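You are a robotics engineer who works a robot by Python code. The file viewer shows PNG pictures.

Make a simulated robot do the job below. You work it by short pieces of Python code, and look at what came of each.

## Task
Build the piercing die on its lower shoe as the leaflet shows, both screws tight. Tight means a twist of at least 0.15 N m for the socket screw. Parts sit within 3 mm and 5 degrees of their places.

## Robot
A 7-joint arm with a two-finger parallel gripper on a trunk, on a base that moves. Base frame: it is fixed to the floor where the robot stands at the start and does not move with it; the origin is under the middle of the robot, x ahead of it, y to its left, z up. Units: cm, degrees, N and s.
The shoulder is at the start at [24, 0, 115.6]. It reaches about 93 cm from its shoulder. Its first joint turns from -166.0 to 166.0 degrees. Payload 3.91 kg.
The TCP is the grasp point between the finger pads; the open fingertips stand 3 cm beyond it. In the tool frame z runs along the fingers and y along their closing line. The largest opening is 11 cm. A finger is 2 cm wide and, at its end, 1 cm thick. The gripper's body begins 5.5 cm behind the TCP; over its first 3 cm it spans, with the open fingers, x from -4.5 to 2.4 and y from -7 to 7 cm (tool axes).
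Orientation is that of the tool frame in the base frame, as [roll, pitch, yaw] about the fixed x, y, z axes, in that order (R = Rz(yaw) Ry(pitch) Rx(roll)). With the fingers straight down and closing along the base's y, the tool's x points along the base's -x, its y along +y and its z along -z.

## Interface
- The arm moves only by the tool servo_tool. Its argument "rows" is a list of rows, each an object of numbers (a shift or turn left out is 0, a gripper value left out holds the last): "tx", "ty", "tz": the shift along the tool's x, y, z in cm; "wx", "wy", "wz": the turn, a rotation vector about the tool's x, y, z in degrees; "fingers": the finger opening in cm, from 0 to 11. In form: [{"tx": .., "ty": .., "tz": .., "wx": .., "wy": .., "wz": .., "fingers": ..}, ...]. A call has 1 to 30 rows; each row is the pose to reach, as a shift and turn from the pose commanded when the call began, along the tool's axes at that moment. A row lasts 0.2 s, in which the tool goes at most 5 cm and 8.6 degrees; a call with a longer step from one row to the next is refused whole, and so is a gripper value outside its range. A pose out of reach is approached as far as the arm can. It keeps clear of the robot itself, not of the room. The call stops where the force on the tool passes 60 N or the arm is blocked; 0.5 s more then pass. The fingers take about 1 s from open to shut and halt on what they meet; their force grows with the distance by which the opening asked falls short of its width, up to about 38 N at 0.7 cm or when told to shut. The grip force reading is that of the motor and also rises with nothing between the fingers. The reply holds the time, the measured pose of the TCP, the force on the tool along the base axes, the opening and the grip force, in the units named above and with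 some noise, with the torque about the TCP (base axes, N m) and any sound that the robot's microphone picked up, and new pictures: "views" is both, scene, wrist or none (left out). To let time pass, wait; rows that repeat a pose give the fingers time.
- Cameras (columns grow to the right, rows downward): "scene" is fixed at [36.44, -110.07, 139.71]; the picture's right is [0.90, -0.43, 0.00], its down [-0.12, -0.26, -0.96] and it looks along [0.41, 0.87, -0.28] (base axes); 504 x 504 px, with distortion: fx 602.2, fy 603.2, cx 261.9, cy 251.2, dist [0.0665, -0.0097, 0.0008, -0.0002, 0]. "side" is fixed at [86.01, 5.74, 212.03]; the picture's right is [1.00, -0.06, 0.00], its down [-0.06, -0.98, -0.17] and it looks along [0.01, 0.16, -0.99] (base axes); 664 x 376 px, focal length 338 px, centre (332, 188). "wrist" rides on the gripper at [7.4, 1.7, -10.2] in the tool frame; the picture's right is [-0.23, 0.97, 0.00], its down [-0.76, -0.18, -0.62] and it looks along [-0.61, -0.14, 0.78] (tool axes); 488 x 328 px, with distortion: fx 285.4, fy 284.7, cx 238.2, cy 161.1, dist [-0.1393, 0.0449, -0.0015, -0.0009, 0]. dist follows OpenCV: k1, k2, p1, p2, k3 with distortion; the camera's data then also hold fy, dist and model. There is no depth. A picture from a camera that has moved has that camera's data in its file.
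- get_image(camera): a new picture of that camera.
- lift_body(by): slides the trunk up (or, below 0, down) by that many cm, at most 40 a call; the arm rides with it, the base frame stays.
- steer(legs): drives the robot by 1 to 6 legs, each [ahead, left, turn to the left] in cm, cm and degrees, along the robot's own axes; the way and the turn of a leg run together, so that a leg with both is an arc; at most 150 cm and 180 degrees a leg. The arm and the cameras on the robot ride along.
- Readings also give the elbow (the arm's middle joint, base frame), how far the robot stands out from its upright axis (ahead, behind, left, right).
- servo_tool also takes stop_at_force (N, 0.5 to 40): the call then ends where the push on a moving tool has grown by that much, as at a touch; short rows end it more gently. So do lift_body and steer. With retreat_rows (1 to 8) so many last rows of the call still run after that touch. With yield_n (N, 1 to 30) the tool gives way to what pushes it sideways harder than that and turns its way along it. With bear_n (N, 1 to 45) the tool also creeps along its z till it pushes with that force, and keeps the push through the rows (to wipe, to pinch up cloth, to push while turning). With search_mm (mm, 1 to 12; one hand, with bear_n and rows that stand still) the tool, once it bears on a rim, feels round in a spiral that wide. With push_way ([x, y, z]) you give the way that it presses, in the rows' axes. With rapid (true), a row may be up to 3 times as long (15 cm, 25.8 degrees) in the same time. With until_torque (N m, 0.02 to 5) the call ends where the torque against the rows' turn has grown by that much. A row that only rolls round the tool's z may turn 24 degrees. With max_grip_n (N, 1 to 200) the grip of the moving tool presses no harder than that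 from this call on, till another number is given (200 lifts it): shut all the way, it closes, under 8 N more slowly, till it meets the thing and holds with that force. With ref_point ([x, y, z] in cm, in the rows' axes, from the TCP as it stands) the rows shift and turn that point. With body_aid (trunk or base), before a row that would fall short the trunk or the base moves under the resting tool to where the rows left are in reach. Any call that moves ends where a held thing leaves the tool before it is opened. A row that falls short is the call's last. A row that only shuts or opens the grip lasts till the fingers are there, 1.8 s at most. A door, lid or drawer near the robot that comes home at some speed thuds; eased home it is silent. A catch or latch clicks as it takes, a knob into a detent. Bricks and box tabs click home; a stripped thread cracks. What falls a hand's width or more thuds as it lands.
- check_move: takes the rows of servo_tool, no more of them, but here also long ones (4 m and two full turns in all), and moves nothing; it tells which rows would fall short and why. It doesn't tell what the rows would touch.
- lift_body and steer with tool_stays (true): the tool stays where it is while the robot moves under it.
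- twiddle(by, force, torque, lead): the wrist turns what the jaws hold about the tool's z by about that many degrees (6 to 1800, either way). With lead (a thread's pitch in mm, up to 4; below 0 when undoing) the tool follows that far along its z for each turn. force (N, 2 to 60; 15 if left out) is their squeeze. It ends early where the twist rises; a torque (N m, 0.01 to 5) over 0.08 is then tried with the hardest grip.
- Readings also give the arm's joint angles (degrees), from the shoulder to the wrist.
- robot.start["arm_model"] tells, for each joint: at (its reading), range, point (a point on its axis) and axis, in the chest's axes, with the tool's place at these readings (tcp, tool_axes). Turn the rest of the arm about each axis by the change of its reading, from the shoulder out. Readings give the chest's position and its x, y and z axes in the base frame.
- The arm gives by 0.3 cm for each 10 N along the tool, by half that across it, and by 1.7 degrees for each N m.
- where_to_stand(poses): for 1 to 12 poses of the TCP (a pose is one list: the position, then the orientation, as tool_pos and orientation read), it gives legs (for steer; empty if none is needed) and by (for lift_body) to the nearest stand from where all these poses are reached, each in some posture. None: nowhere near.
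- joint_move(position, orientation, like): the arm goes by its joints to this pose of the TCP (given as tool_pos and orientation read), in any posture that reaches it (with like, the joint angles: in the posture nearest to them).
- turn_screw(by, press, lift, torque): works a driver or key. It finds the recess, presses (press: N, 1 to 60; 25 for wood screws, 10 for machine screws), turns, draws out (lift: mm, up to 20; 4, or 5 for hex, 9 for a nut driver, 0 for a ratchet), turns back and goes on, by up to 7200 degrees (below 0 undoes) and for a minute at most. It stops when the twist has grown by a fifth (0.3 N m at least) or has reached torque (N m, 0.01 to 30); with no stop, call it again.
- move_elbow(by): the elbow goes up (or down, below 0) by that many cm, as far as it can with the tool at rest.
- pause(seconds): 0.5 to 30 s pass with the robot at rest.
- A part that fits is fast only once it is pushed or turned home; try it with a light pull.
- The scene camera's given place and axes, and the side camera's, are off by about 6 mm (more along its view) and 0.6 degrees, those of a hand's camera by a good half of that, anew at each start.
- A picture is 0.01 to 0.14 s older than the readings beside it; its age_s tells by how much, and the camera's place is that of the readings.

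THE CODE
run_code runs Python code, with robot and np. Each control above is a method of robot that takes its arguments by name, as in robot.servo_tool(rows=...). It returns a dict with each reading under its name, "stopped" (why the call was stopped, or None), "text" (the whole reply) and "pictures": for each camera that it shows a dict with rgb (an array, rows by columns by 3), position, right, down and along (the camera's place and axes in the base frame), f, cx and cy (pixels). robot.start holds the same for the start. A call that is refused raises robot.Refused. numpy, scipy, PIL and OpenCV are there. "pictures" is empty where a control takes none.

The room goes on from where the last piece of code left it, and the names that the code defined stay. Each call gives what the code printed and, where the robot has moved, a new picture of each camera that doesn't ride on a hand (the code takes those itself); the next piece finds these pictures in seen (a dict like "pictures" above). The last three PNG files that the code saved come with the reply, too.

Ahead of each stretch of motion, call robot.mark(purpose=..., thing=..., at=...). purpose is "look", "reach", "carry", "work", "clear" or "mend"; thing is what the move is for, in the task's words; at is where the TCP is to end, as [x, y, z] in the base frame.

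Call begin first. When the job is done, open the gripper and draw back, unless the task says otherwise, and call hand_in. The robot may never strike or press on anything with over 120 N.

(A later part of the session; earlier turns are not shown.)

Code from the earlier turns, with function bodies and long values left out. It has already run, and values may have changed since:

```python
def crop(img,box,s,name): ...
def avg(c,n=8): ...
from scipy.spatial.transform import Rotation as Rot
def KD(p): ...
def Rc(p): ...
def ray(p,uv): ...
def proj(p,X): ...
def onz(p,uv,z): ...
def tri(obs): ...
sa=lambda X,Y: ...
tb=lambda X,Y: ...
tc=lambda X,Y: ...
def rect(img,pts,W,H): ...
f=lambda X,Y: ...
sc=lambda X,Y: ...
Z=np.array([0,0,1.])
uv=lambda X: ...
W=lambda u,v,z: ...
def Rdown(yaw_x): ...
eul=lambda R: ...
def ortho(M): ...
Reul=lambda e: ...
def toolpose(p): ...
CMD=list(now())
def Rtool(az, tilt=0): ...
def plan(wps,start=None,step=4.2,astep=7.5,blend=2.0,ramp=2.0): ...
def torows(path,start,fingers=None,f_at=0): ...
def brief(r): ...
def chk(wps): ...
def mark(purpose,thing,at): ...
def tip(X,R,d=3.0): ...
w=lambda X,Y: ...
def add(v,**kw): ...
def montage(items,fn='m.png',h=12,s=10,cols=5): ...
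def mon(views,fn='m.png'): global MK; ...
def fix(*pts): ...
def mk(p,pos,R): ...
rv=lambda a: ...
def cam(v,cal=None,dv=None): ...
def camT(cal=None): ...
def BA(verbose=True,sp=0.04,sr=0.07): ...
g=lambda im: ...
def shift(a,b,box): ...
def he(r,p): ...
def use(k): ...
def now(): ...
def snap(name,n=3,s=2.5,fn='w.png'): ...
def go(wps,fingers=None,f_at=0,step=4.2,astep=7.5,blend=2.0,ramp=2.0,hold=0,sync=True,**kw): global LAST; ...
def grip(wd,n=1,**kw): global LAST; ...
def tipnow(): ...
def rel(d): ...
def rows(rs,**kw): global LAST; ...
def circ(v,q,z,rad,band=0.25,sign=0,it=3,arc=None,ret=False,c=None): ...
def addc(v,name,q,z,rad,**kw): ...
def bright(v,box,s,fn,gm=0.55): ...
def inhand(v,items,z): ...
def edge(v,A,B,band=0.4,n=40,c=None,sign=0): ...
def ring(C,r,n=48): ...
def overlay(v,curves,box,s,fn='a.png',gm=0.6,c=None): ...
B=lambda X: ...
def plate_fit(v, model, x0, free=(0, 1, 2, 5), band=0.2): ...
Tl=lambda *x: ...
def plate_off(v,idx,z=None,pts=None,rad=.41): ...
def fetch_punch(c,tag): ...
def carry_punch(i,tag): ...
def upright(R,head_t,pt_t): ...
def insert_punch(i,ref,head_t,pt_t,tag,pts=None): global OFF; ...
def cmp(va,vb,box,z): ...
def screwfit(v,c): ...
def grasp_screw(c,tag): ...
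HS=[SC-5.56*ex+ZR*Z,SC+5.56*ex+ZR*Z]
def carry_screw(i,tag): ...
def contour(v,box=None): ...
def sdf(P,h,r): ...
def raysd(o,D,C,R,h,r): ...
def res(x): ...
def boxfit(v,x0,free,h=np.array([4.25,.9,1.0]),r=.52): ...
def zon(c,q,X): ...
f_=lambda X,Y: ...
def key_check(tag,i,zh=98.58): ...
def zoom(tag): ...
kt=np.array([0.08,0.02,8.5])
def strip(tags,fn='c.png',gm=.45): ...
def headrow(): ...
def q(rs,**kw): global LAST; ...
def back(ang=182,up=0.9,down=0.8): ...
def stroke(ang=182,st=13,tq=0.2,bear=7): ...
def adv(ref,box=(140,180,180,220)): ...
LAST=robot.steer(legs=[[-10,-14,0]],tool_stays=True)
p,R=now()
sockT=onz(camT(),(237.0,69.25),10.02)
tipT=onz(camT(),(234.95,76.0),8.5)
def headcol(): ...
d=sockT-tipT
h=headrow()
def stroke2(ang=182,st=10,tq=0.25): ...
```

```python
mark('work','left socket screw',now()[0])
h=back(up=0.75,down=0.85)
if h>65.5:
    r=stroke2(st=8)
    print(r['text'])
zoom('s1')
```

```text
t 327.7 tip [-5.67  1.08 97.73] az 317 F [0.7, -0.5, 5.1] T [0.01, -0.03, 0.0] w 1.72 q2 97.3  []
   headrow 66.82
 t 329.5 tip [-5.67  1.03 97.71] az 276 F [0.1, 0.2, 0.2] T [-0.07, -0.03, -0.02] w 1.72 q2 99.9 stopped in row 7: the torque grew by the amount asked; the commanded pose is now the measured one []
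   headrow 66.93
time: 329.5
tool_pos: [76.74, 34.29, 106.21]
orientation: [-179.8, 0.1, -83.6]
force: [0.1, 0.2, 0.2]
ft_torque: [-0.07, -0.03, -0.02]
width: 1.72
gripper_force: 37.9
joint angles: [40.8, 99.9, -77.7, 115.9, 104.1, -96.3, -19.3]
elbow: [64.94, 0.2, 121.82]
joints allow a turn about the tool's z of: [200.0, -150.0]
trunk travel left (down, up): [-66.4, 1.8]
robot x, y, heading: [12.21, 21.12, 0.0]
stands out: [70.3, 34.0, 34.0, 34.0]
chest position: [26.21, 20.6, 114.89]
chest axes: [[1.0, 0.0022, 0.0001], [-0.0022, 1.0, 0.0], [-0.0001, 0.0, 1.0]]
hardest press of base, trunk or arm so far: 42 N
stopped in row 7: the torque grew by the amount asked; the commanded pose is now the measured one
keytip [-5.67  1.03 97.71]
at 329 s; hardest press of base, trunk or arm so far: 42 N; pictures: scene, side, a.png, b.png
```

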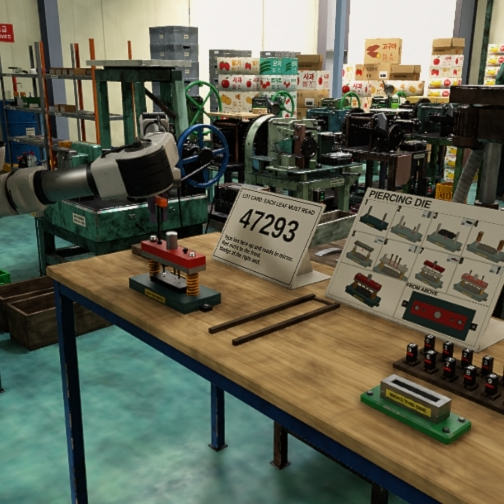

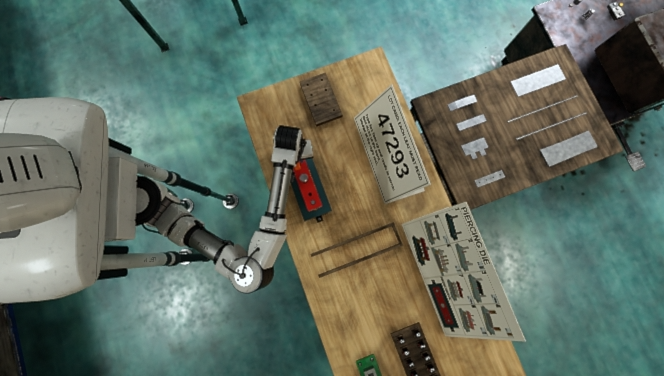

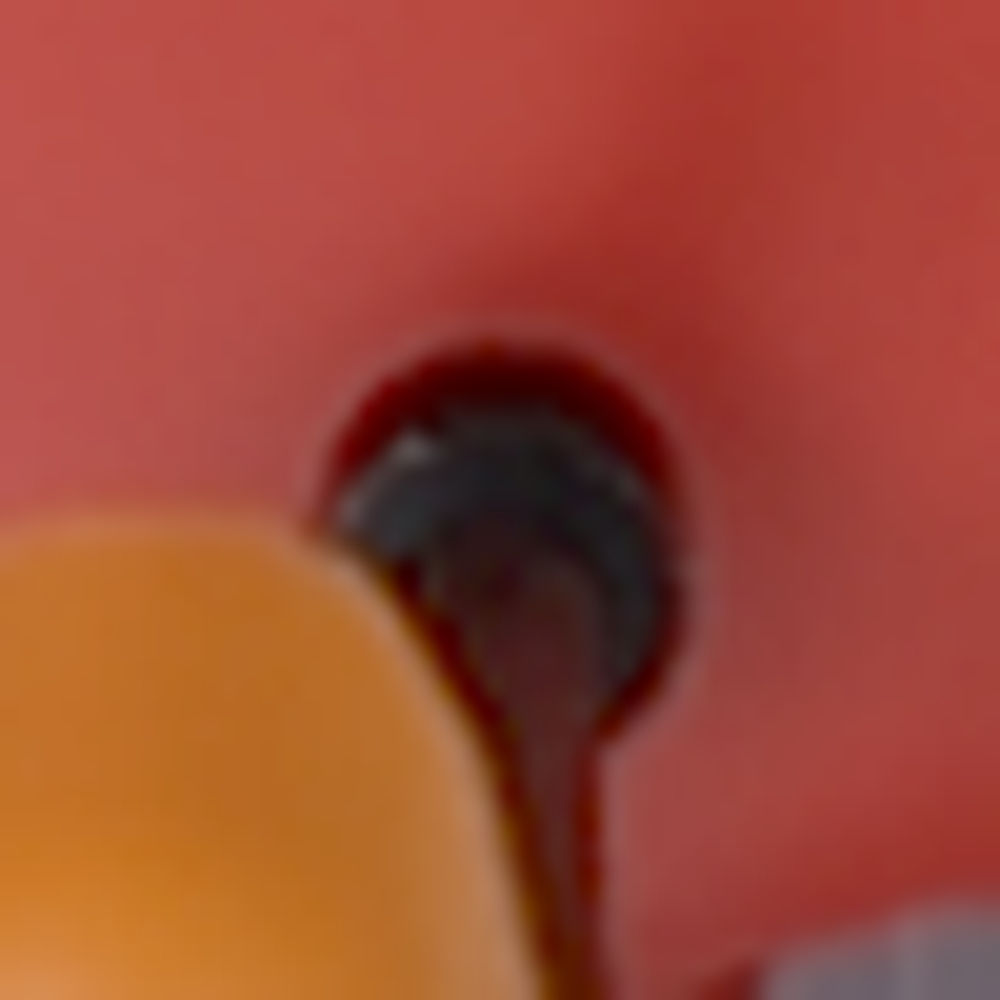

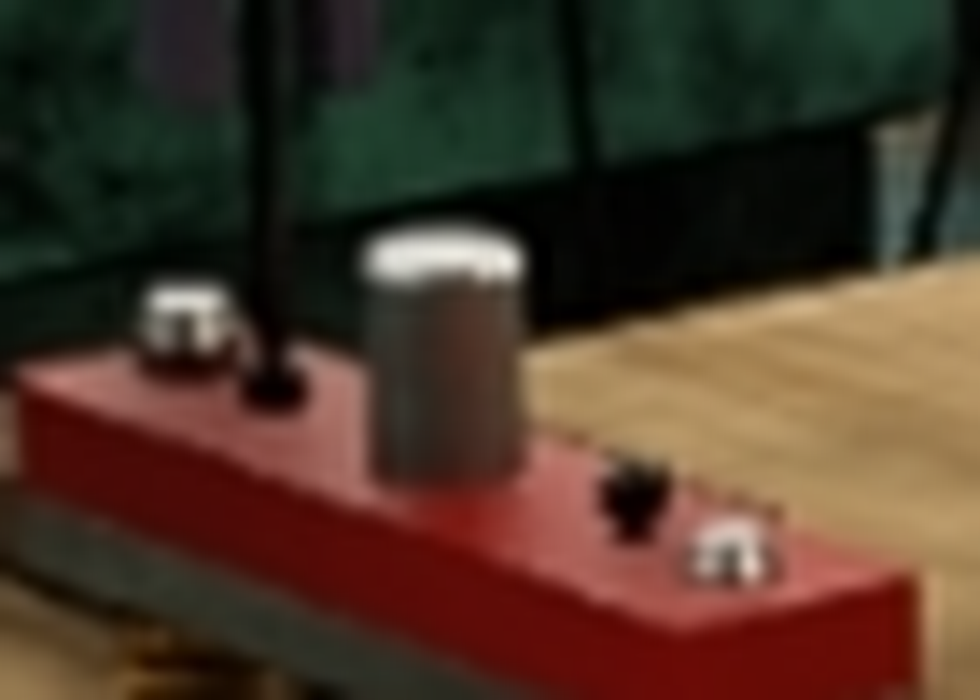

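```python
mark('work','left socket screw',now()[0])
r=q([dict(wz=float(a)) for a in (0.75,1.5,2.25,3,3,3)],until_torque=0.28); print(r['orientation'])
zoom('s2')
```

```text
t 330.7 tip [-5.67  1.05 97.71] az 274 F [0.4, -0.2, -2.8] T [-0.02, 0.01, 0.0] w 1.72 q2 100.1  []
[-179.7, 0.1, -86.4]
keytip [-5.67  1.05 97.71]
at 331 s; hardest press of base, trunk or arm so far: 42 N; pictures: scene, side, a.png, b.png
```

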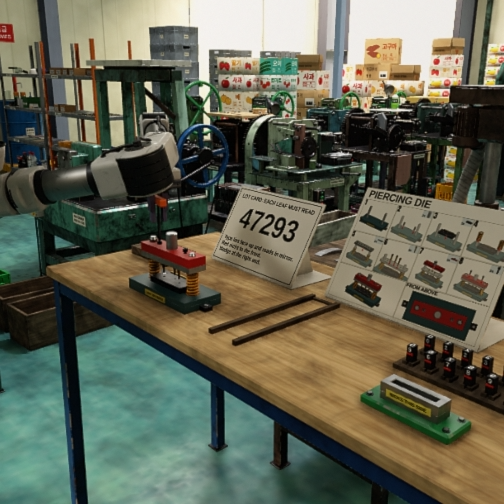

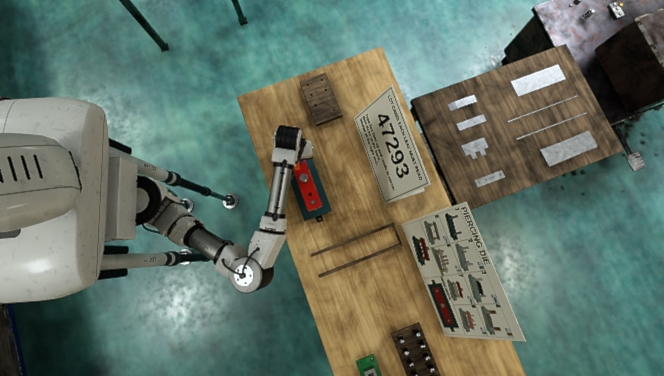

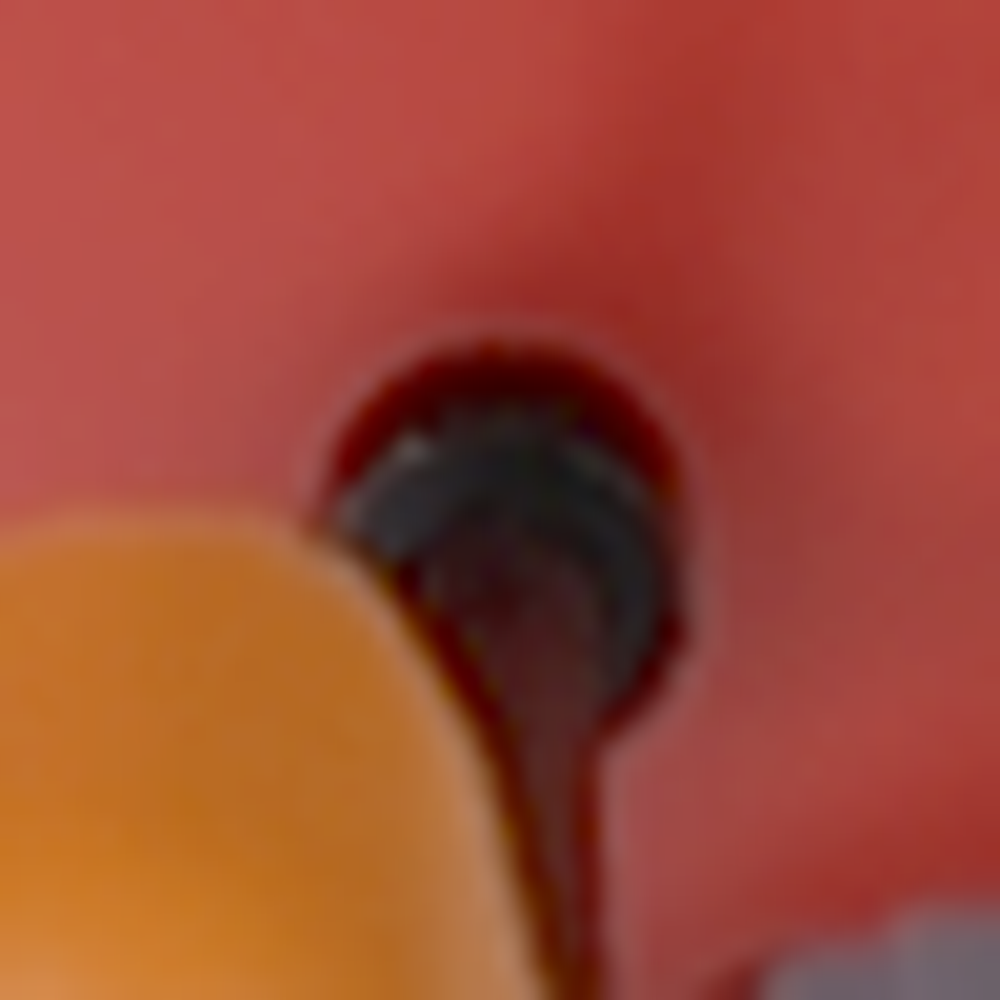

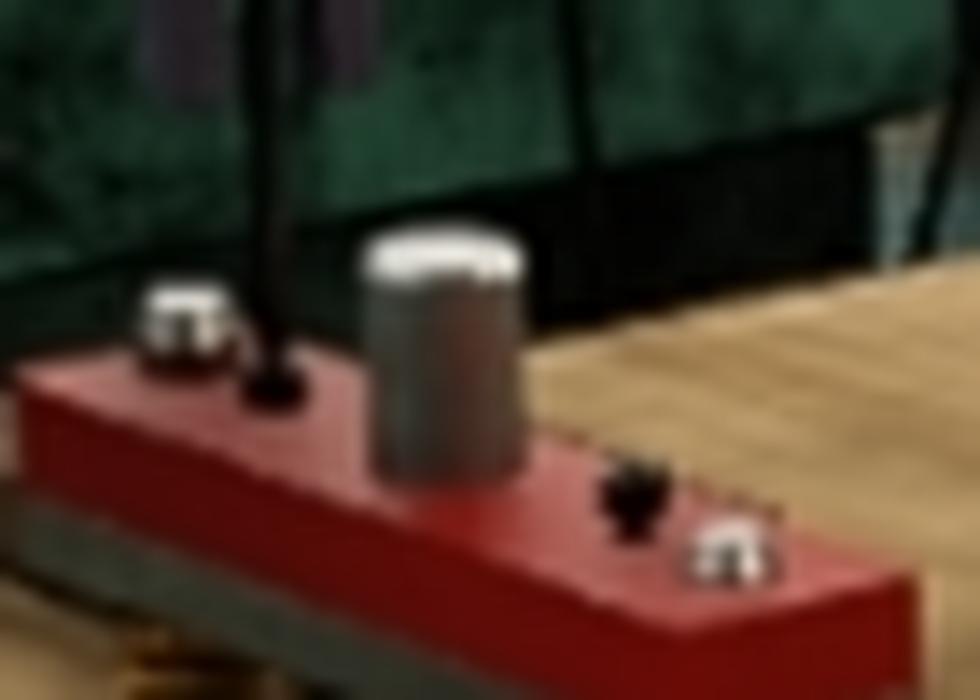

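```python
r=q([dict(wz=float(a)) for a in np.arange(1,21)*1.2],until_torque=0.25); print(r['orientation'])
zoom('s3'); print(headrow())
```

```text
t 331.8 tip [-5.66  1.02 97.73] az 271 F [0.7, 0.7, 0.1] T [0.02, 0.02, 0.06] w 1.72 q2 100.8 stopped in row 4: the torque grew by the amount asked; the commanded pose is now the measured one []
[-180.0, 0.0, -88.7]
keytip [-5.66  1.02 97.73]
66.9451219512195
at 332 s; hardest press of base, trunk or arm so far: 42 N; pictures: scene, side, a.png, b.png
```

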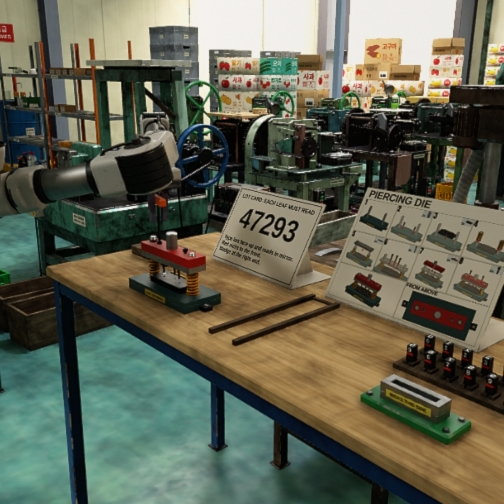

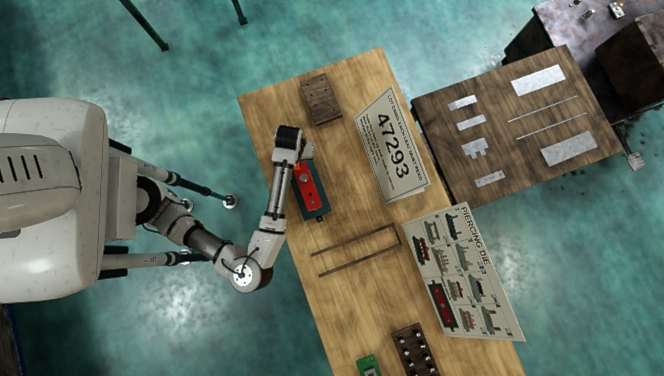

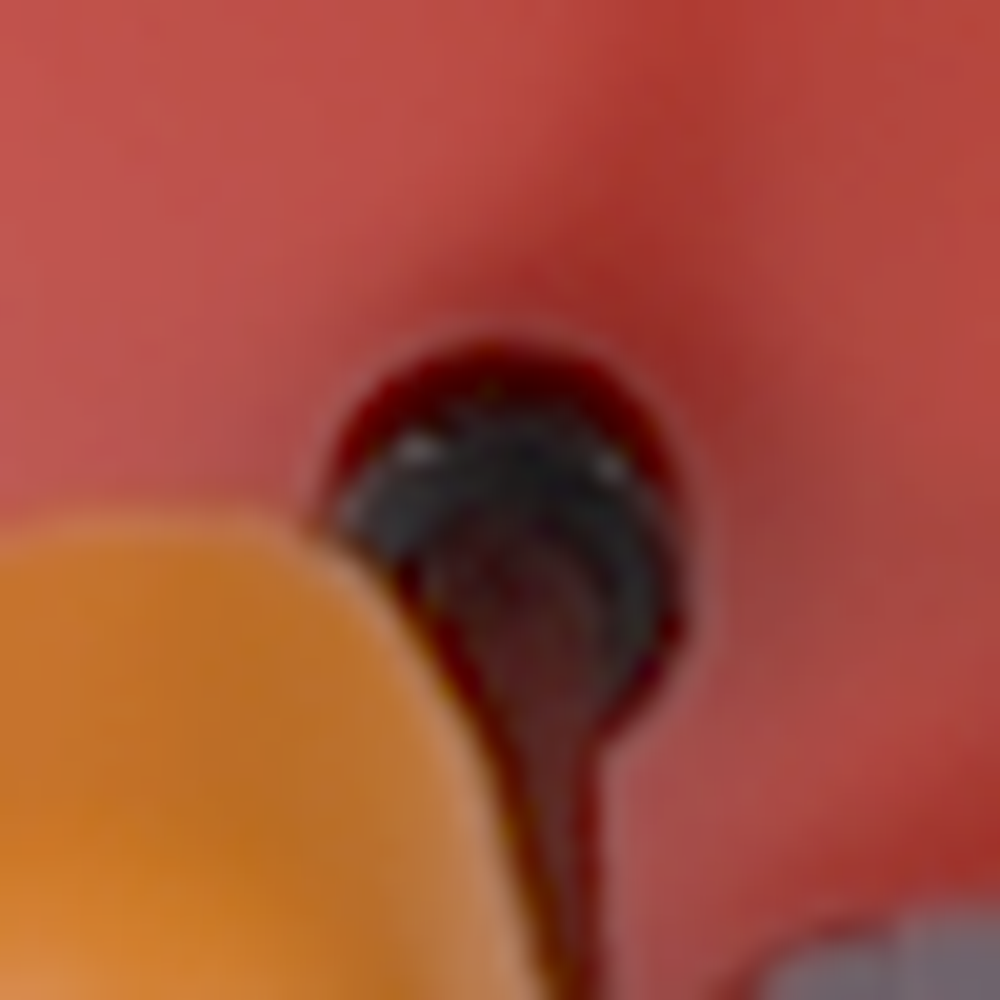

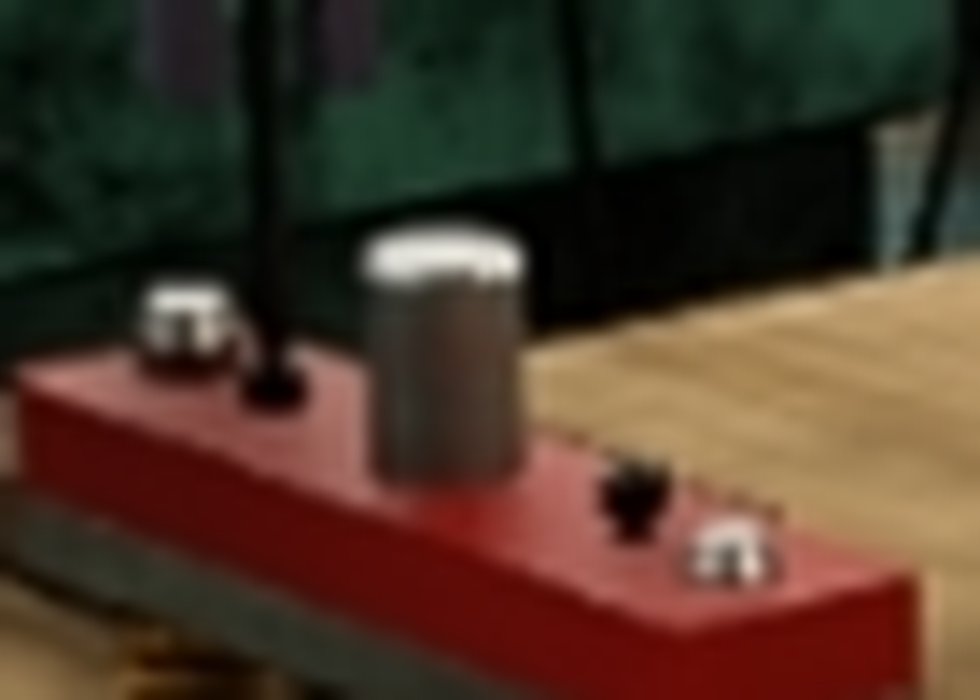

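```python
r=q([dict(wz=float(a)) for a in (0.7,1.4,1.4,1.4)]); print(r['orientation']); print(r['text'])
```

```text
t 332.7 tip [-5.65  1.04 97.74] az 270 F [0.8, 0.0, 0.3] T [0.04, 0.08, 0.37] w 1.72 q2 100.8  []
[-180.0, 0.0, -89.5]
time: 332.7
tool_pos: [76.79, 34.3, 106.24]
orientation: [-180.0, 0.0, -89.5]
force: [0.8, 0.0, 0.3]
mean force: [0.66, 0.05, 0.14]
ft_torque: [0.04, 0.08, 0.37]
width: 1.72
gripper_force: 37.3
joint angles: [40.9, 100.8, -78.3, 115.6, 104.8, -95.7, -13.8]
elbow: [65.21, 0.62, 122.29]
joints allow a turn about the tool's z of: [190.0, -160.0]
trunk travel left (down, up): [-66.4, 1.9]
robot x, y, heading: [12.21, 21.12, 0.0]
stands out: [70.1, 34.0, 34.0, 34.0]
chest position: [26.23, 20.6, 114.87]
chest axes: [[1.0, 0.0022, 0.0], [-0.0022, 1.0, 0.0], [0.0, 0.0, 1.0]]
hardest press of base, trunk or arm so far: 42 N
at 333 s; hardest press of base, trunk or arm so far: 42 N; pictures: scene, side
```

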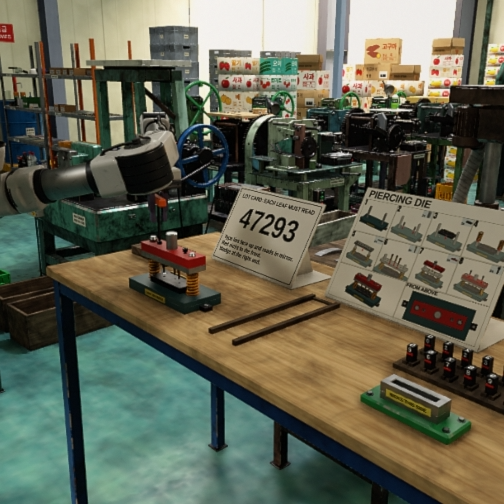

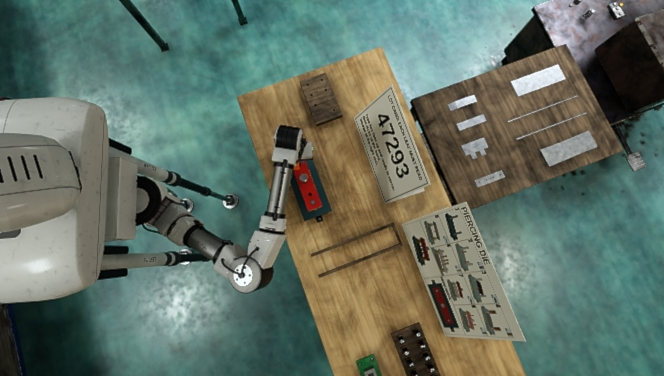

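```python
print(uv(HS[0]),uv(HS[1]))
p,R=now(); T0=p+R@kt; print(uv(T0))
def ktip(X,R): return (np.array(X)-R@kt,R)
d=HS[1]-HS[0]
T1=T0+d; T1[2]=98.9
t=R.T@(T1-T0)
base=dict(tx=float(t[0]),ty=float(t[1]),tz=float(t[2]))
rs=[dict(tz=-5),dict(base,tz=-5,wz=-88),dict(base,wz=-88)]+[dict(base,wz=float(a)) for a in (-40,0,40,80,120,155)]
print(robot.check_move(rows=rs)['text'])
```

```text
[-5.66  1.01 97.4 ] [ 5.46  0.94 97.4 ]
[-5.65  1.04 97.74]
every row is in reach
at 333 s; hardest press of base, trunk or arm so far: 42 N; pictures: scene, side
```

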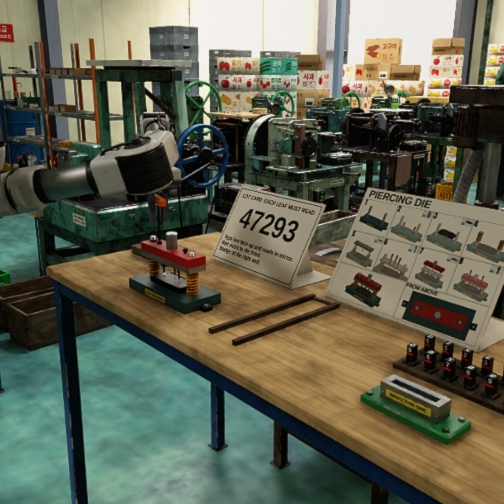

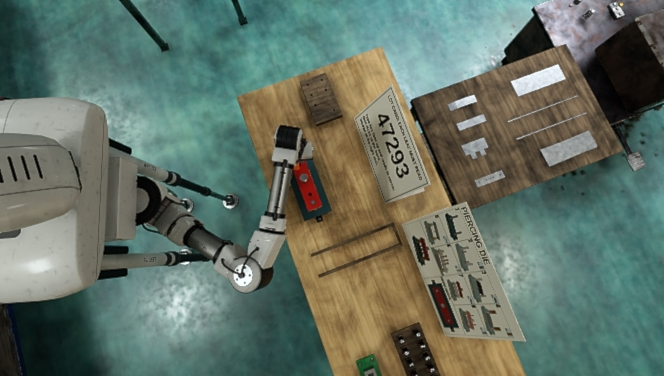

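```python
p,R=now(); T0=p+R@kt
Ra=R@Rot.from_euler('z',-1.5,degrees=True).as_matrix()
pre=[(p,Ra),(p+0.4*Z,Ra),(p+1.2*Z,Ra)]
T1=T0+(HS[1]-HS[0]); T1[2]=98.85
wps=[ktip(T0*[1,1,0]+103.0*Z,Rtool(285)),ktip(T1*[1,1,0]+103.0*Z,Rtool(340)),ktip(T1+1.0*Z,Rtool(358)),ktip(T1,Rtool(358))]
path=pre+plan(wps,pre[-1],step=2.5,astep=8,blend=1.6,ramp=1.5)
print(len(path)); print(np.array([uv(a+b@kt) for a,b in path]))
mark('carry','hex key to right socket screw',wps[-1][0])
r=q(torows(path,(p,R))); print(r['text'])
zoom('r0'); print(headrow(),headcol()); snap('r0w')
```

```text
16
[[ -5.65   1.04  97.74]
 [ -5.65   1.04  98.14]
 [ -5.65   1.04  98.94]
 [ -5.65   1.04  99.94]
 [ -5.64   1.04 101.82]
 [ -4.83   1.03 102.98]
 [ -3.28   1.02 103.  ]
 [ -1.69   1.01 103.  ]
 [ -0.13   1.   103.  ]
 [  1.42   0.99 103.  ]
 [  2.98   0.98 103.  ]
 [  4.52   0.97 102.99]
 [  5.44   0.97 102.44]
 [  5.47   0.97 101.12]
 [  5.47   0.97  99.78]
 [  5.47   0.97  98.85]]
 t 336.2 tip [ 5.37  0.93 98.85] az 358 F [0.2, 0.8, 0.6] T [0.02, 0.02, 0.03] w 1.72 q2 101.0  []
time: 336.2
tool_pos: [79.84, 23.69, 107.35]
orientation: [180.0, -0.2, -2.5]
force: [0.2, 0.8, 0.6]
ft_torque: [0.02, 0.02, 0.03]
width: 1.72
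gripper_force: 37.8
joint angles: [54.5, 101.0, -77.3, 113.5, 105.0, -97.0, -116.3]
elbow: [59.21, -5.55, 122.45]
joints allow a turn about the tool's z of: [290.0, -50.0]
trunk travel left (down, up): [-66.4, 1.9]
robot x, y, heading: [12.21, 21.12, 0.0]
stands out: [77.5, 34.0, 34.0, 34.0]
chest position: [26.29, 20.79, 114.88]
chest axes: [[1.0, 0.0022, -0.0001], [-0.0022, 1.0, -0.0001], [0.0001, 0.0001, 1.0]]
hardest press of base, trunk or arm so far: 42 N
keytip [ 5.37  0.93 98.85]
60.5842499414931 234.95210091546016
at 336 s; hardest press of base, trunk or arm so far: 42 N; pictures: scene, side, a.png, b.png, w.png
```

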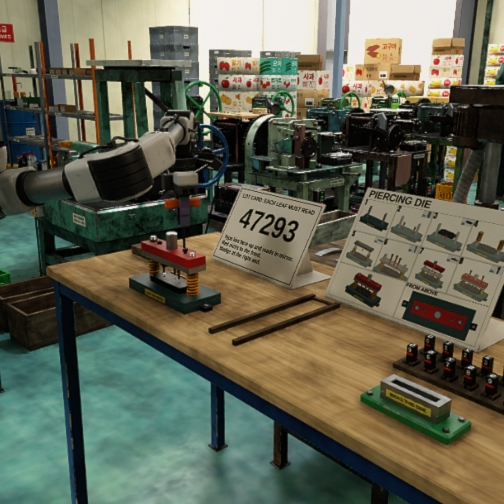

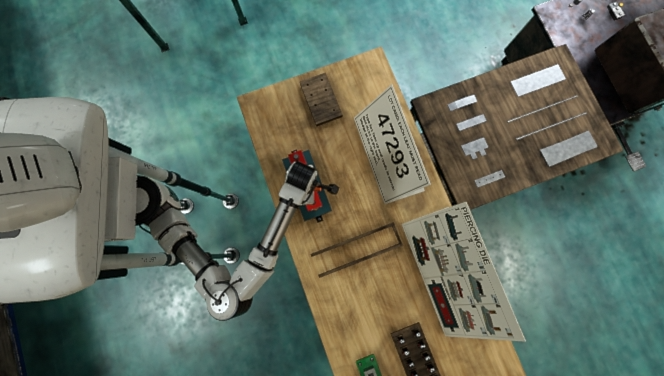

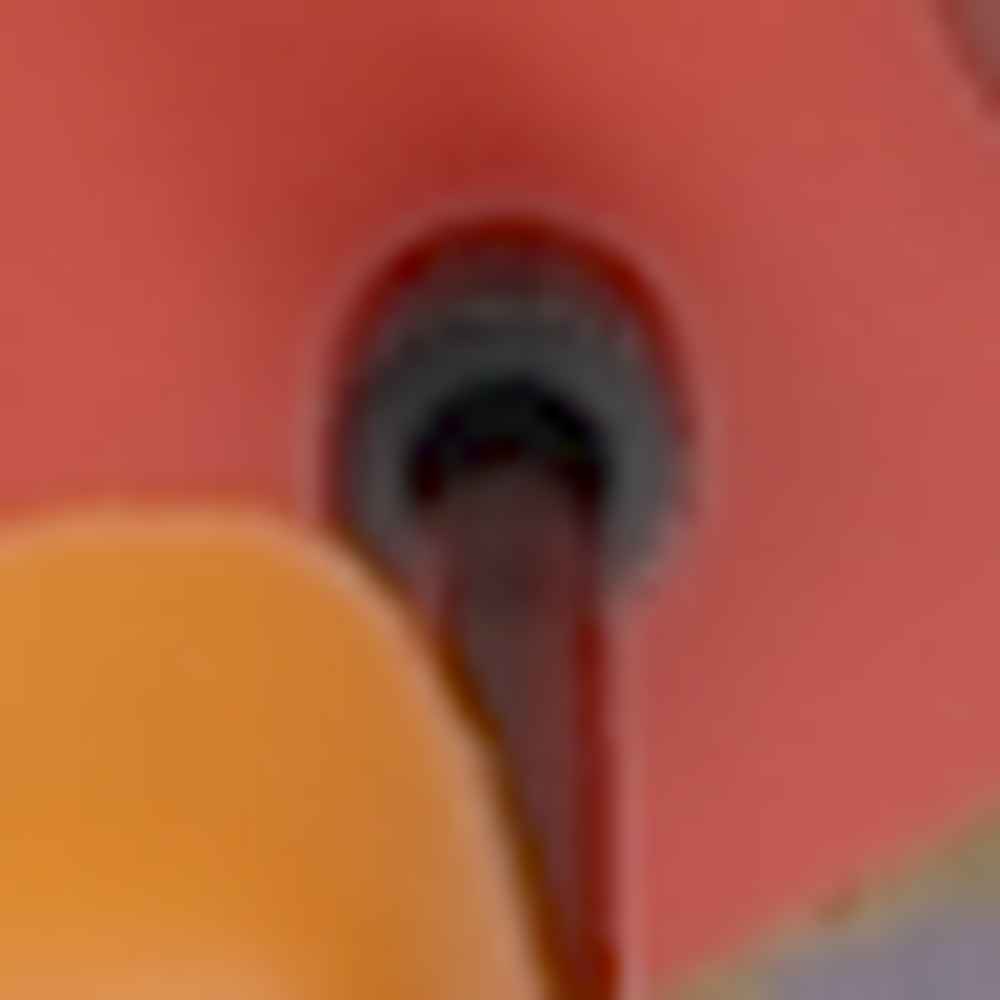

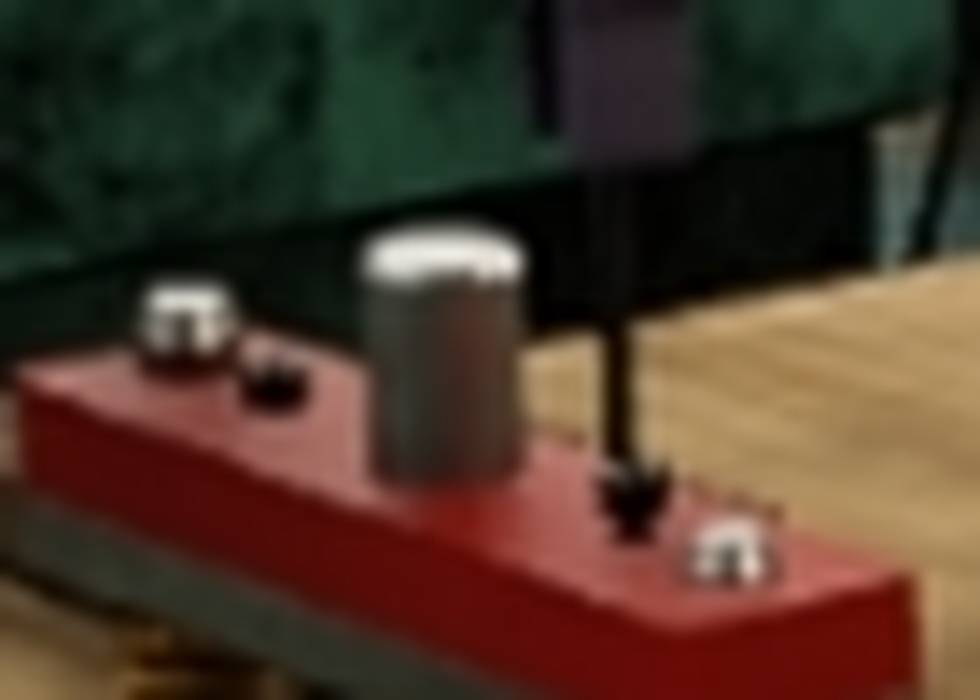

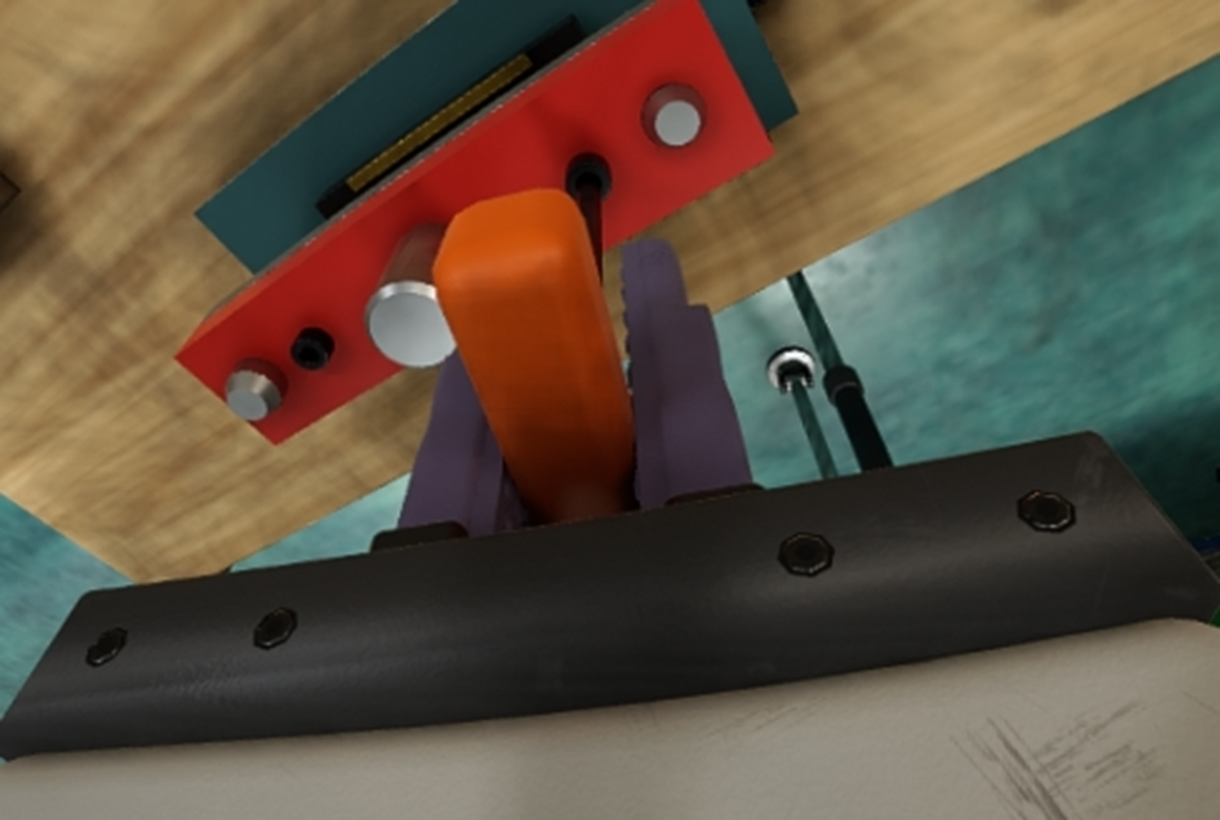

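```python
H,e=key_check('r0k',1,zh=98.53)
p,R=now(); print('tool-frame offset',R.T@e)
```

```text
(np.float64(1.422178673927147), np.float64(1.0)) (np.float64(1.2068721700418343), np.float64(1.0))
frame off -0.004827643322275868 0.17536487984977753 0.27356044582533484 [-0.18 -0.44  0.15  0.34]
tip-head -0.08327486999523291 -0.17751307348764667 0.046770591196647615
tool-frame offset [-0.2  -0.02 -0.05]
at 336 s; hardest press of base, trunk or arm so far: 42 N; pictures: w.png, a.png
```

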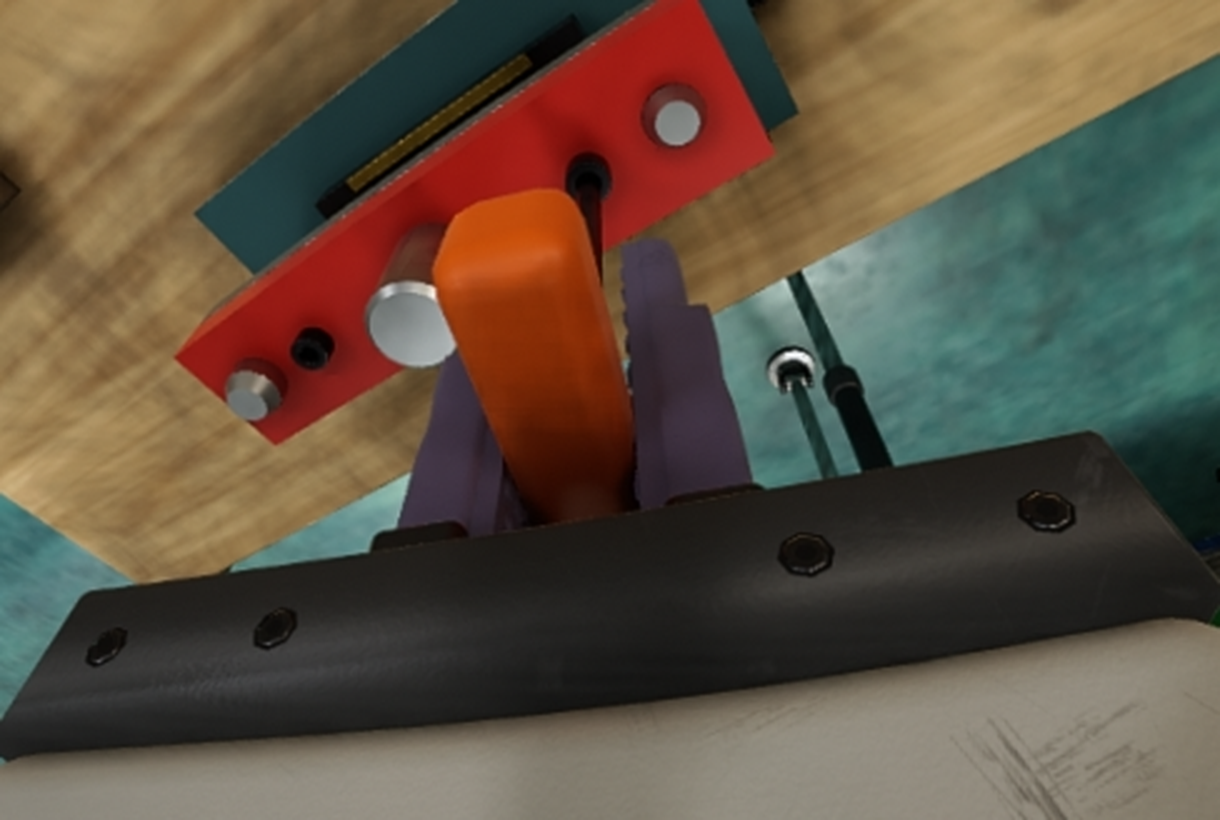

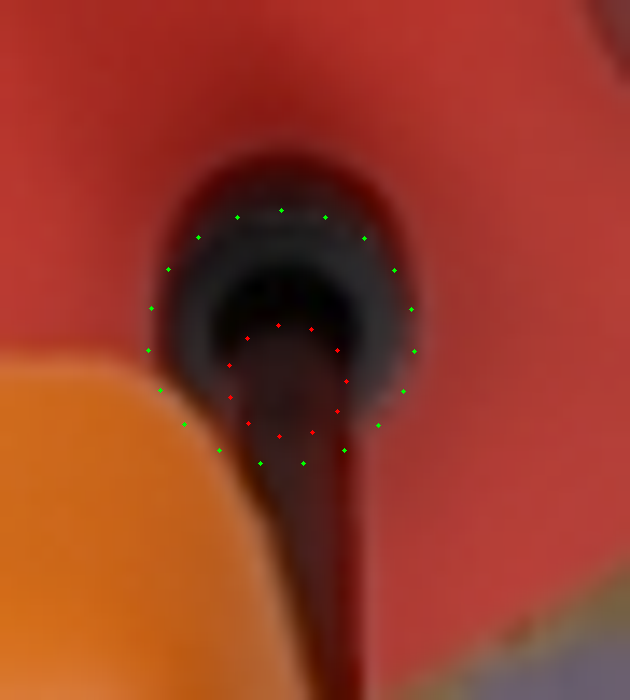

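```python
p,R=now(); mark('work','right socket screw',p+R@np.array([.145,.04,.7]))
o=dict(tx=0.145,ty=0.04)
r=q([dict(o,tz=float(z)) for z in (0.02,0.1,0.25,0.4,0.55,0.7,0.78)],stop_at_force=5)
zoom('r1'); print(headrow(),headcol())
```

```text
t 337.8 tip [ 5.47  1.02 98.49] az 357 F [-0.1, -0.6, -1.1] T [0.02, -0.07, 0.01] w 1.72 q2 100.6 stopped in row 5: the force on the tool changed by as much as was asked; the commanded pose now lies on the row's line, as far along as the tool got []
keytip [ 5.47  1.02 98.49]
65.31547139403706 235.10501843419956
at 338 s; hardest press of base, trunk or arm so far: 42 N; pictures: scene, side, a.png, b.png
```

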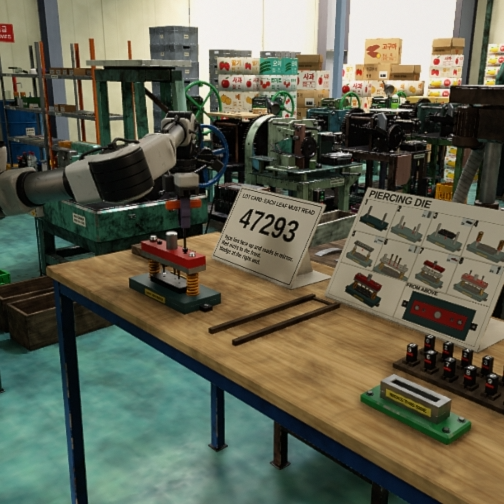

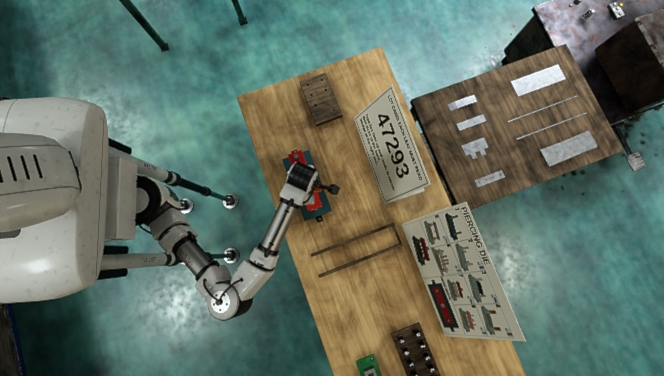

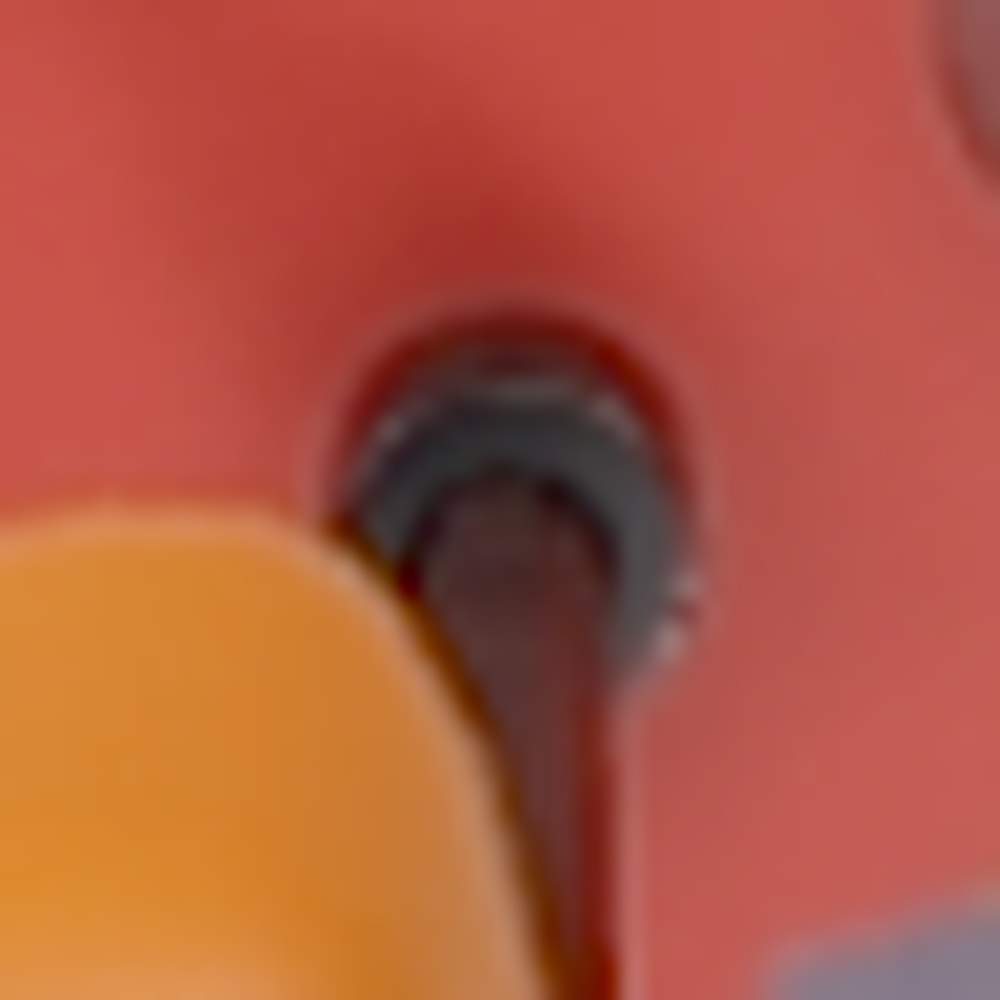

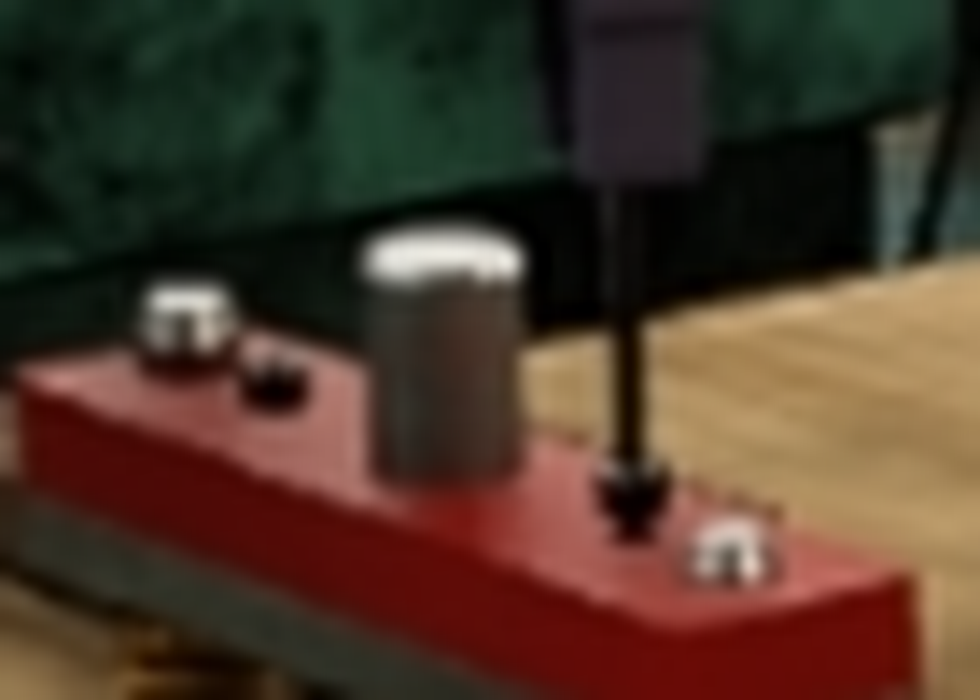

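```python
r=q([dict(tx=-0.04,tz=0.05),dict(tx=-0.04,tz=0.2,wz=3),dict(tx=-0.04,tz=0.32,wz=8)])
zoom('r2'); print(headrow(),headcol())
```

```text
t 338.9 tip [ 5.47  1.   98.34] az 350 F [3.5, 1.1, 0.3] T [0.03, -0.22, -0.03] w 1.72 q2 100.8  []
keytip [ 5.47  1.   98.34]
65.57412555015057 235.01952182692978
at 339 s; hardest press of base, trunk or arm so far: 42 N; pictures: scene, side, a.png, b.png
```

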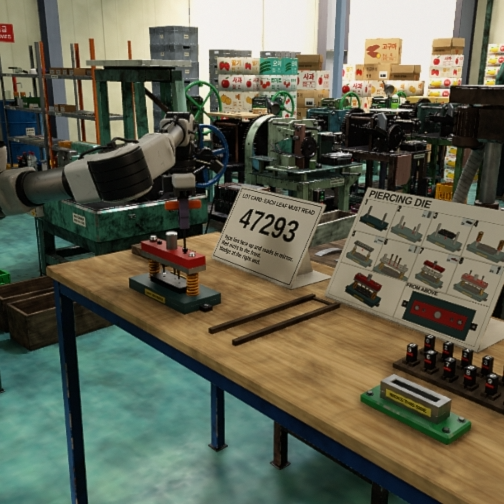

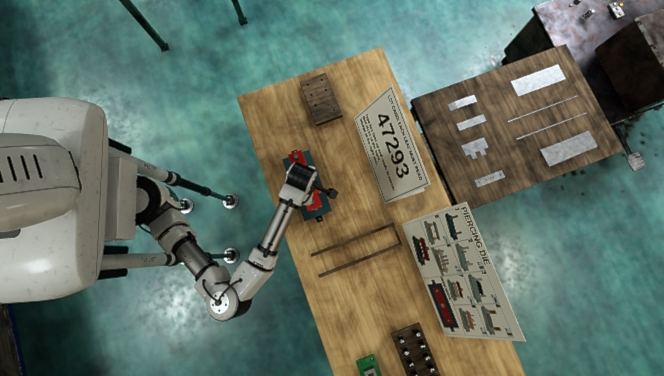

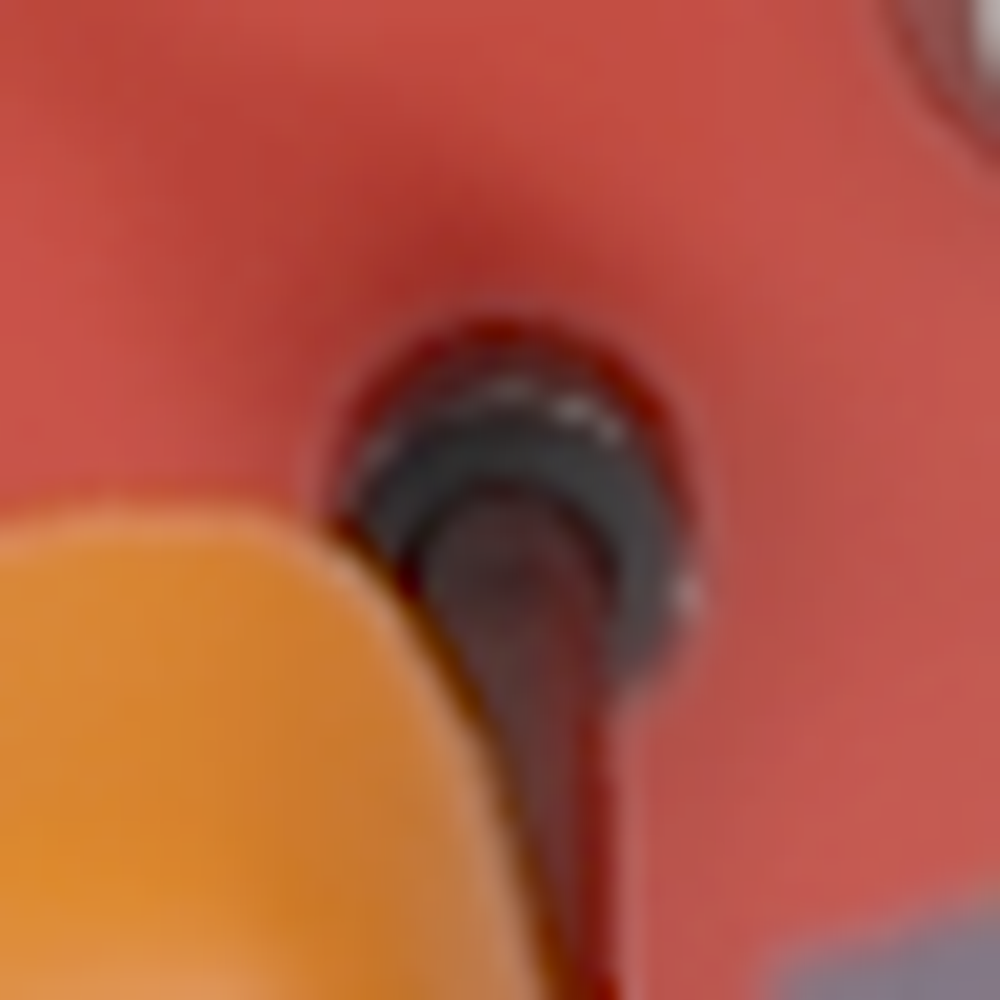

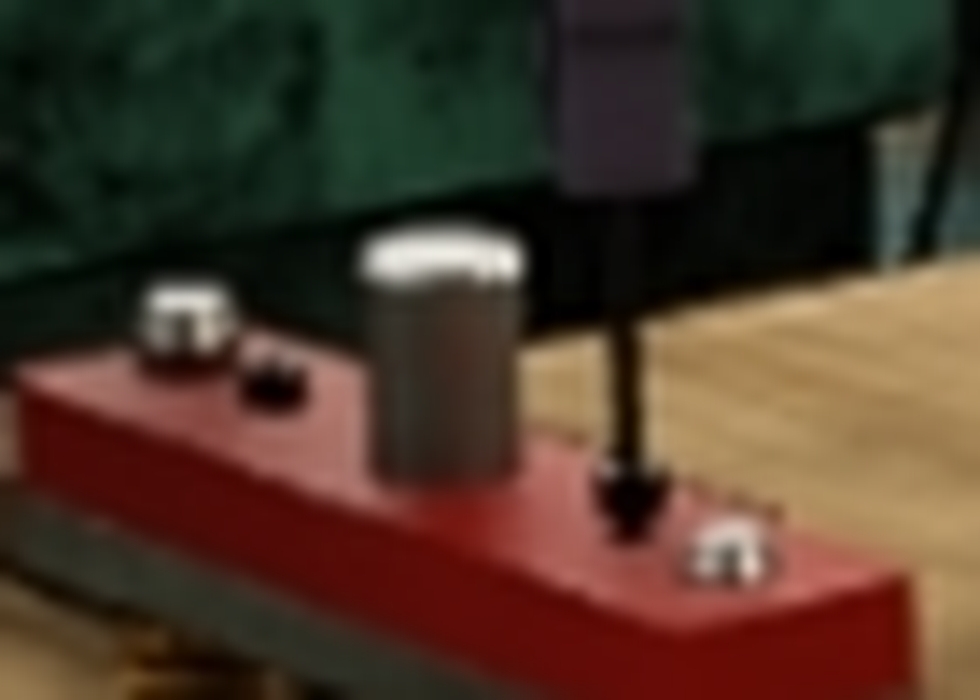

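```python
n=22
rs=[dict(tx=0.1*min(1,i),ty=-0.01,tz=0.25*min(1,i/2)+0.05*i/n,wz=234*i/n) for i in range(1,n+1)]
r=q(rs,until_torque=0.25); print(r['text'])
zoom('r3'); print(headrow(),headcol())
```

```text
t 343.7 tip [ 5.45  0.93 98.13] az 115 F [0.8, 0.2, 3.8] T [0.05, -0.05, 0.02] w 1.72 q2 108.0  []
time: 343.7
tool_pos: [79.98, 23.52, 106.63]
orientation: [-180.0, 0.1, 115.2]
force: [0.8, 0.2, 3.8]
ft_torque: [0.05, -0.05, 0.02]
width: 1.72
gripper_force: 38.5
joint angles: [55.7, 108.0, -82.8, 113.2, 109.2, -89.4, 123.4]
elbow: [58.29, -5.16, 126.44]
joints allow a turn about the tool's z of: [50.0, -300.0]
trunk travel left (down, up): [-66.4, 1.8]
robot x, y, heading: [12.21, 21.12, 0.0]
stands out: [73.9, 34.0, 34.0, 34.0]
chest position: [26.28, 20.77, 114.85]
chest axes: [[1.0, 0.0021, 0.0], [-0.0021, 1.0, 0.0], [0.0, 0.0, 1.0]]
hardest press of base, trunk or arm so far: 42 N
keytip [ 5.45  0.93 98.13]
66.49655943574747 234.98325302412172
at 344 s; hardest press of base, trunk or arm so far: 42 N; pictures: scene, side, a.png, b.png
```

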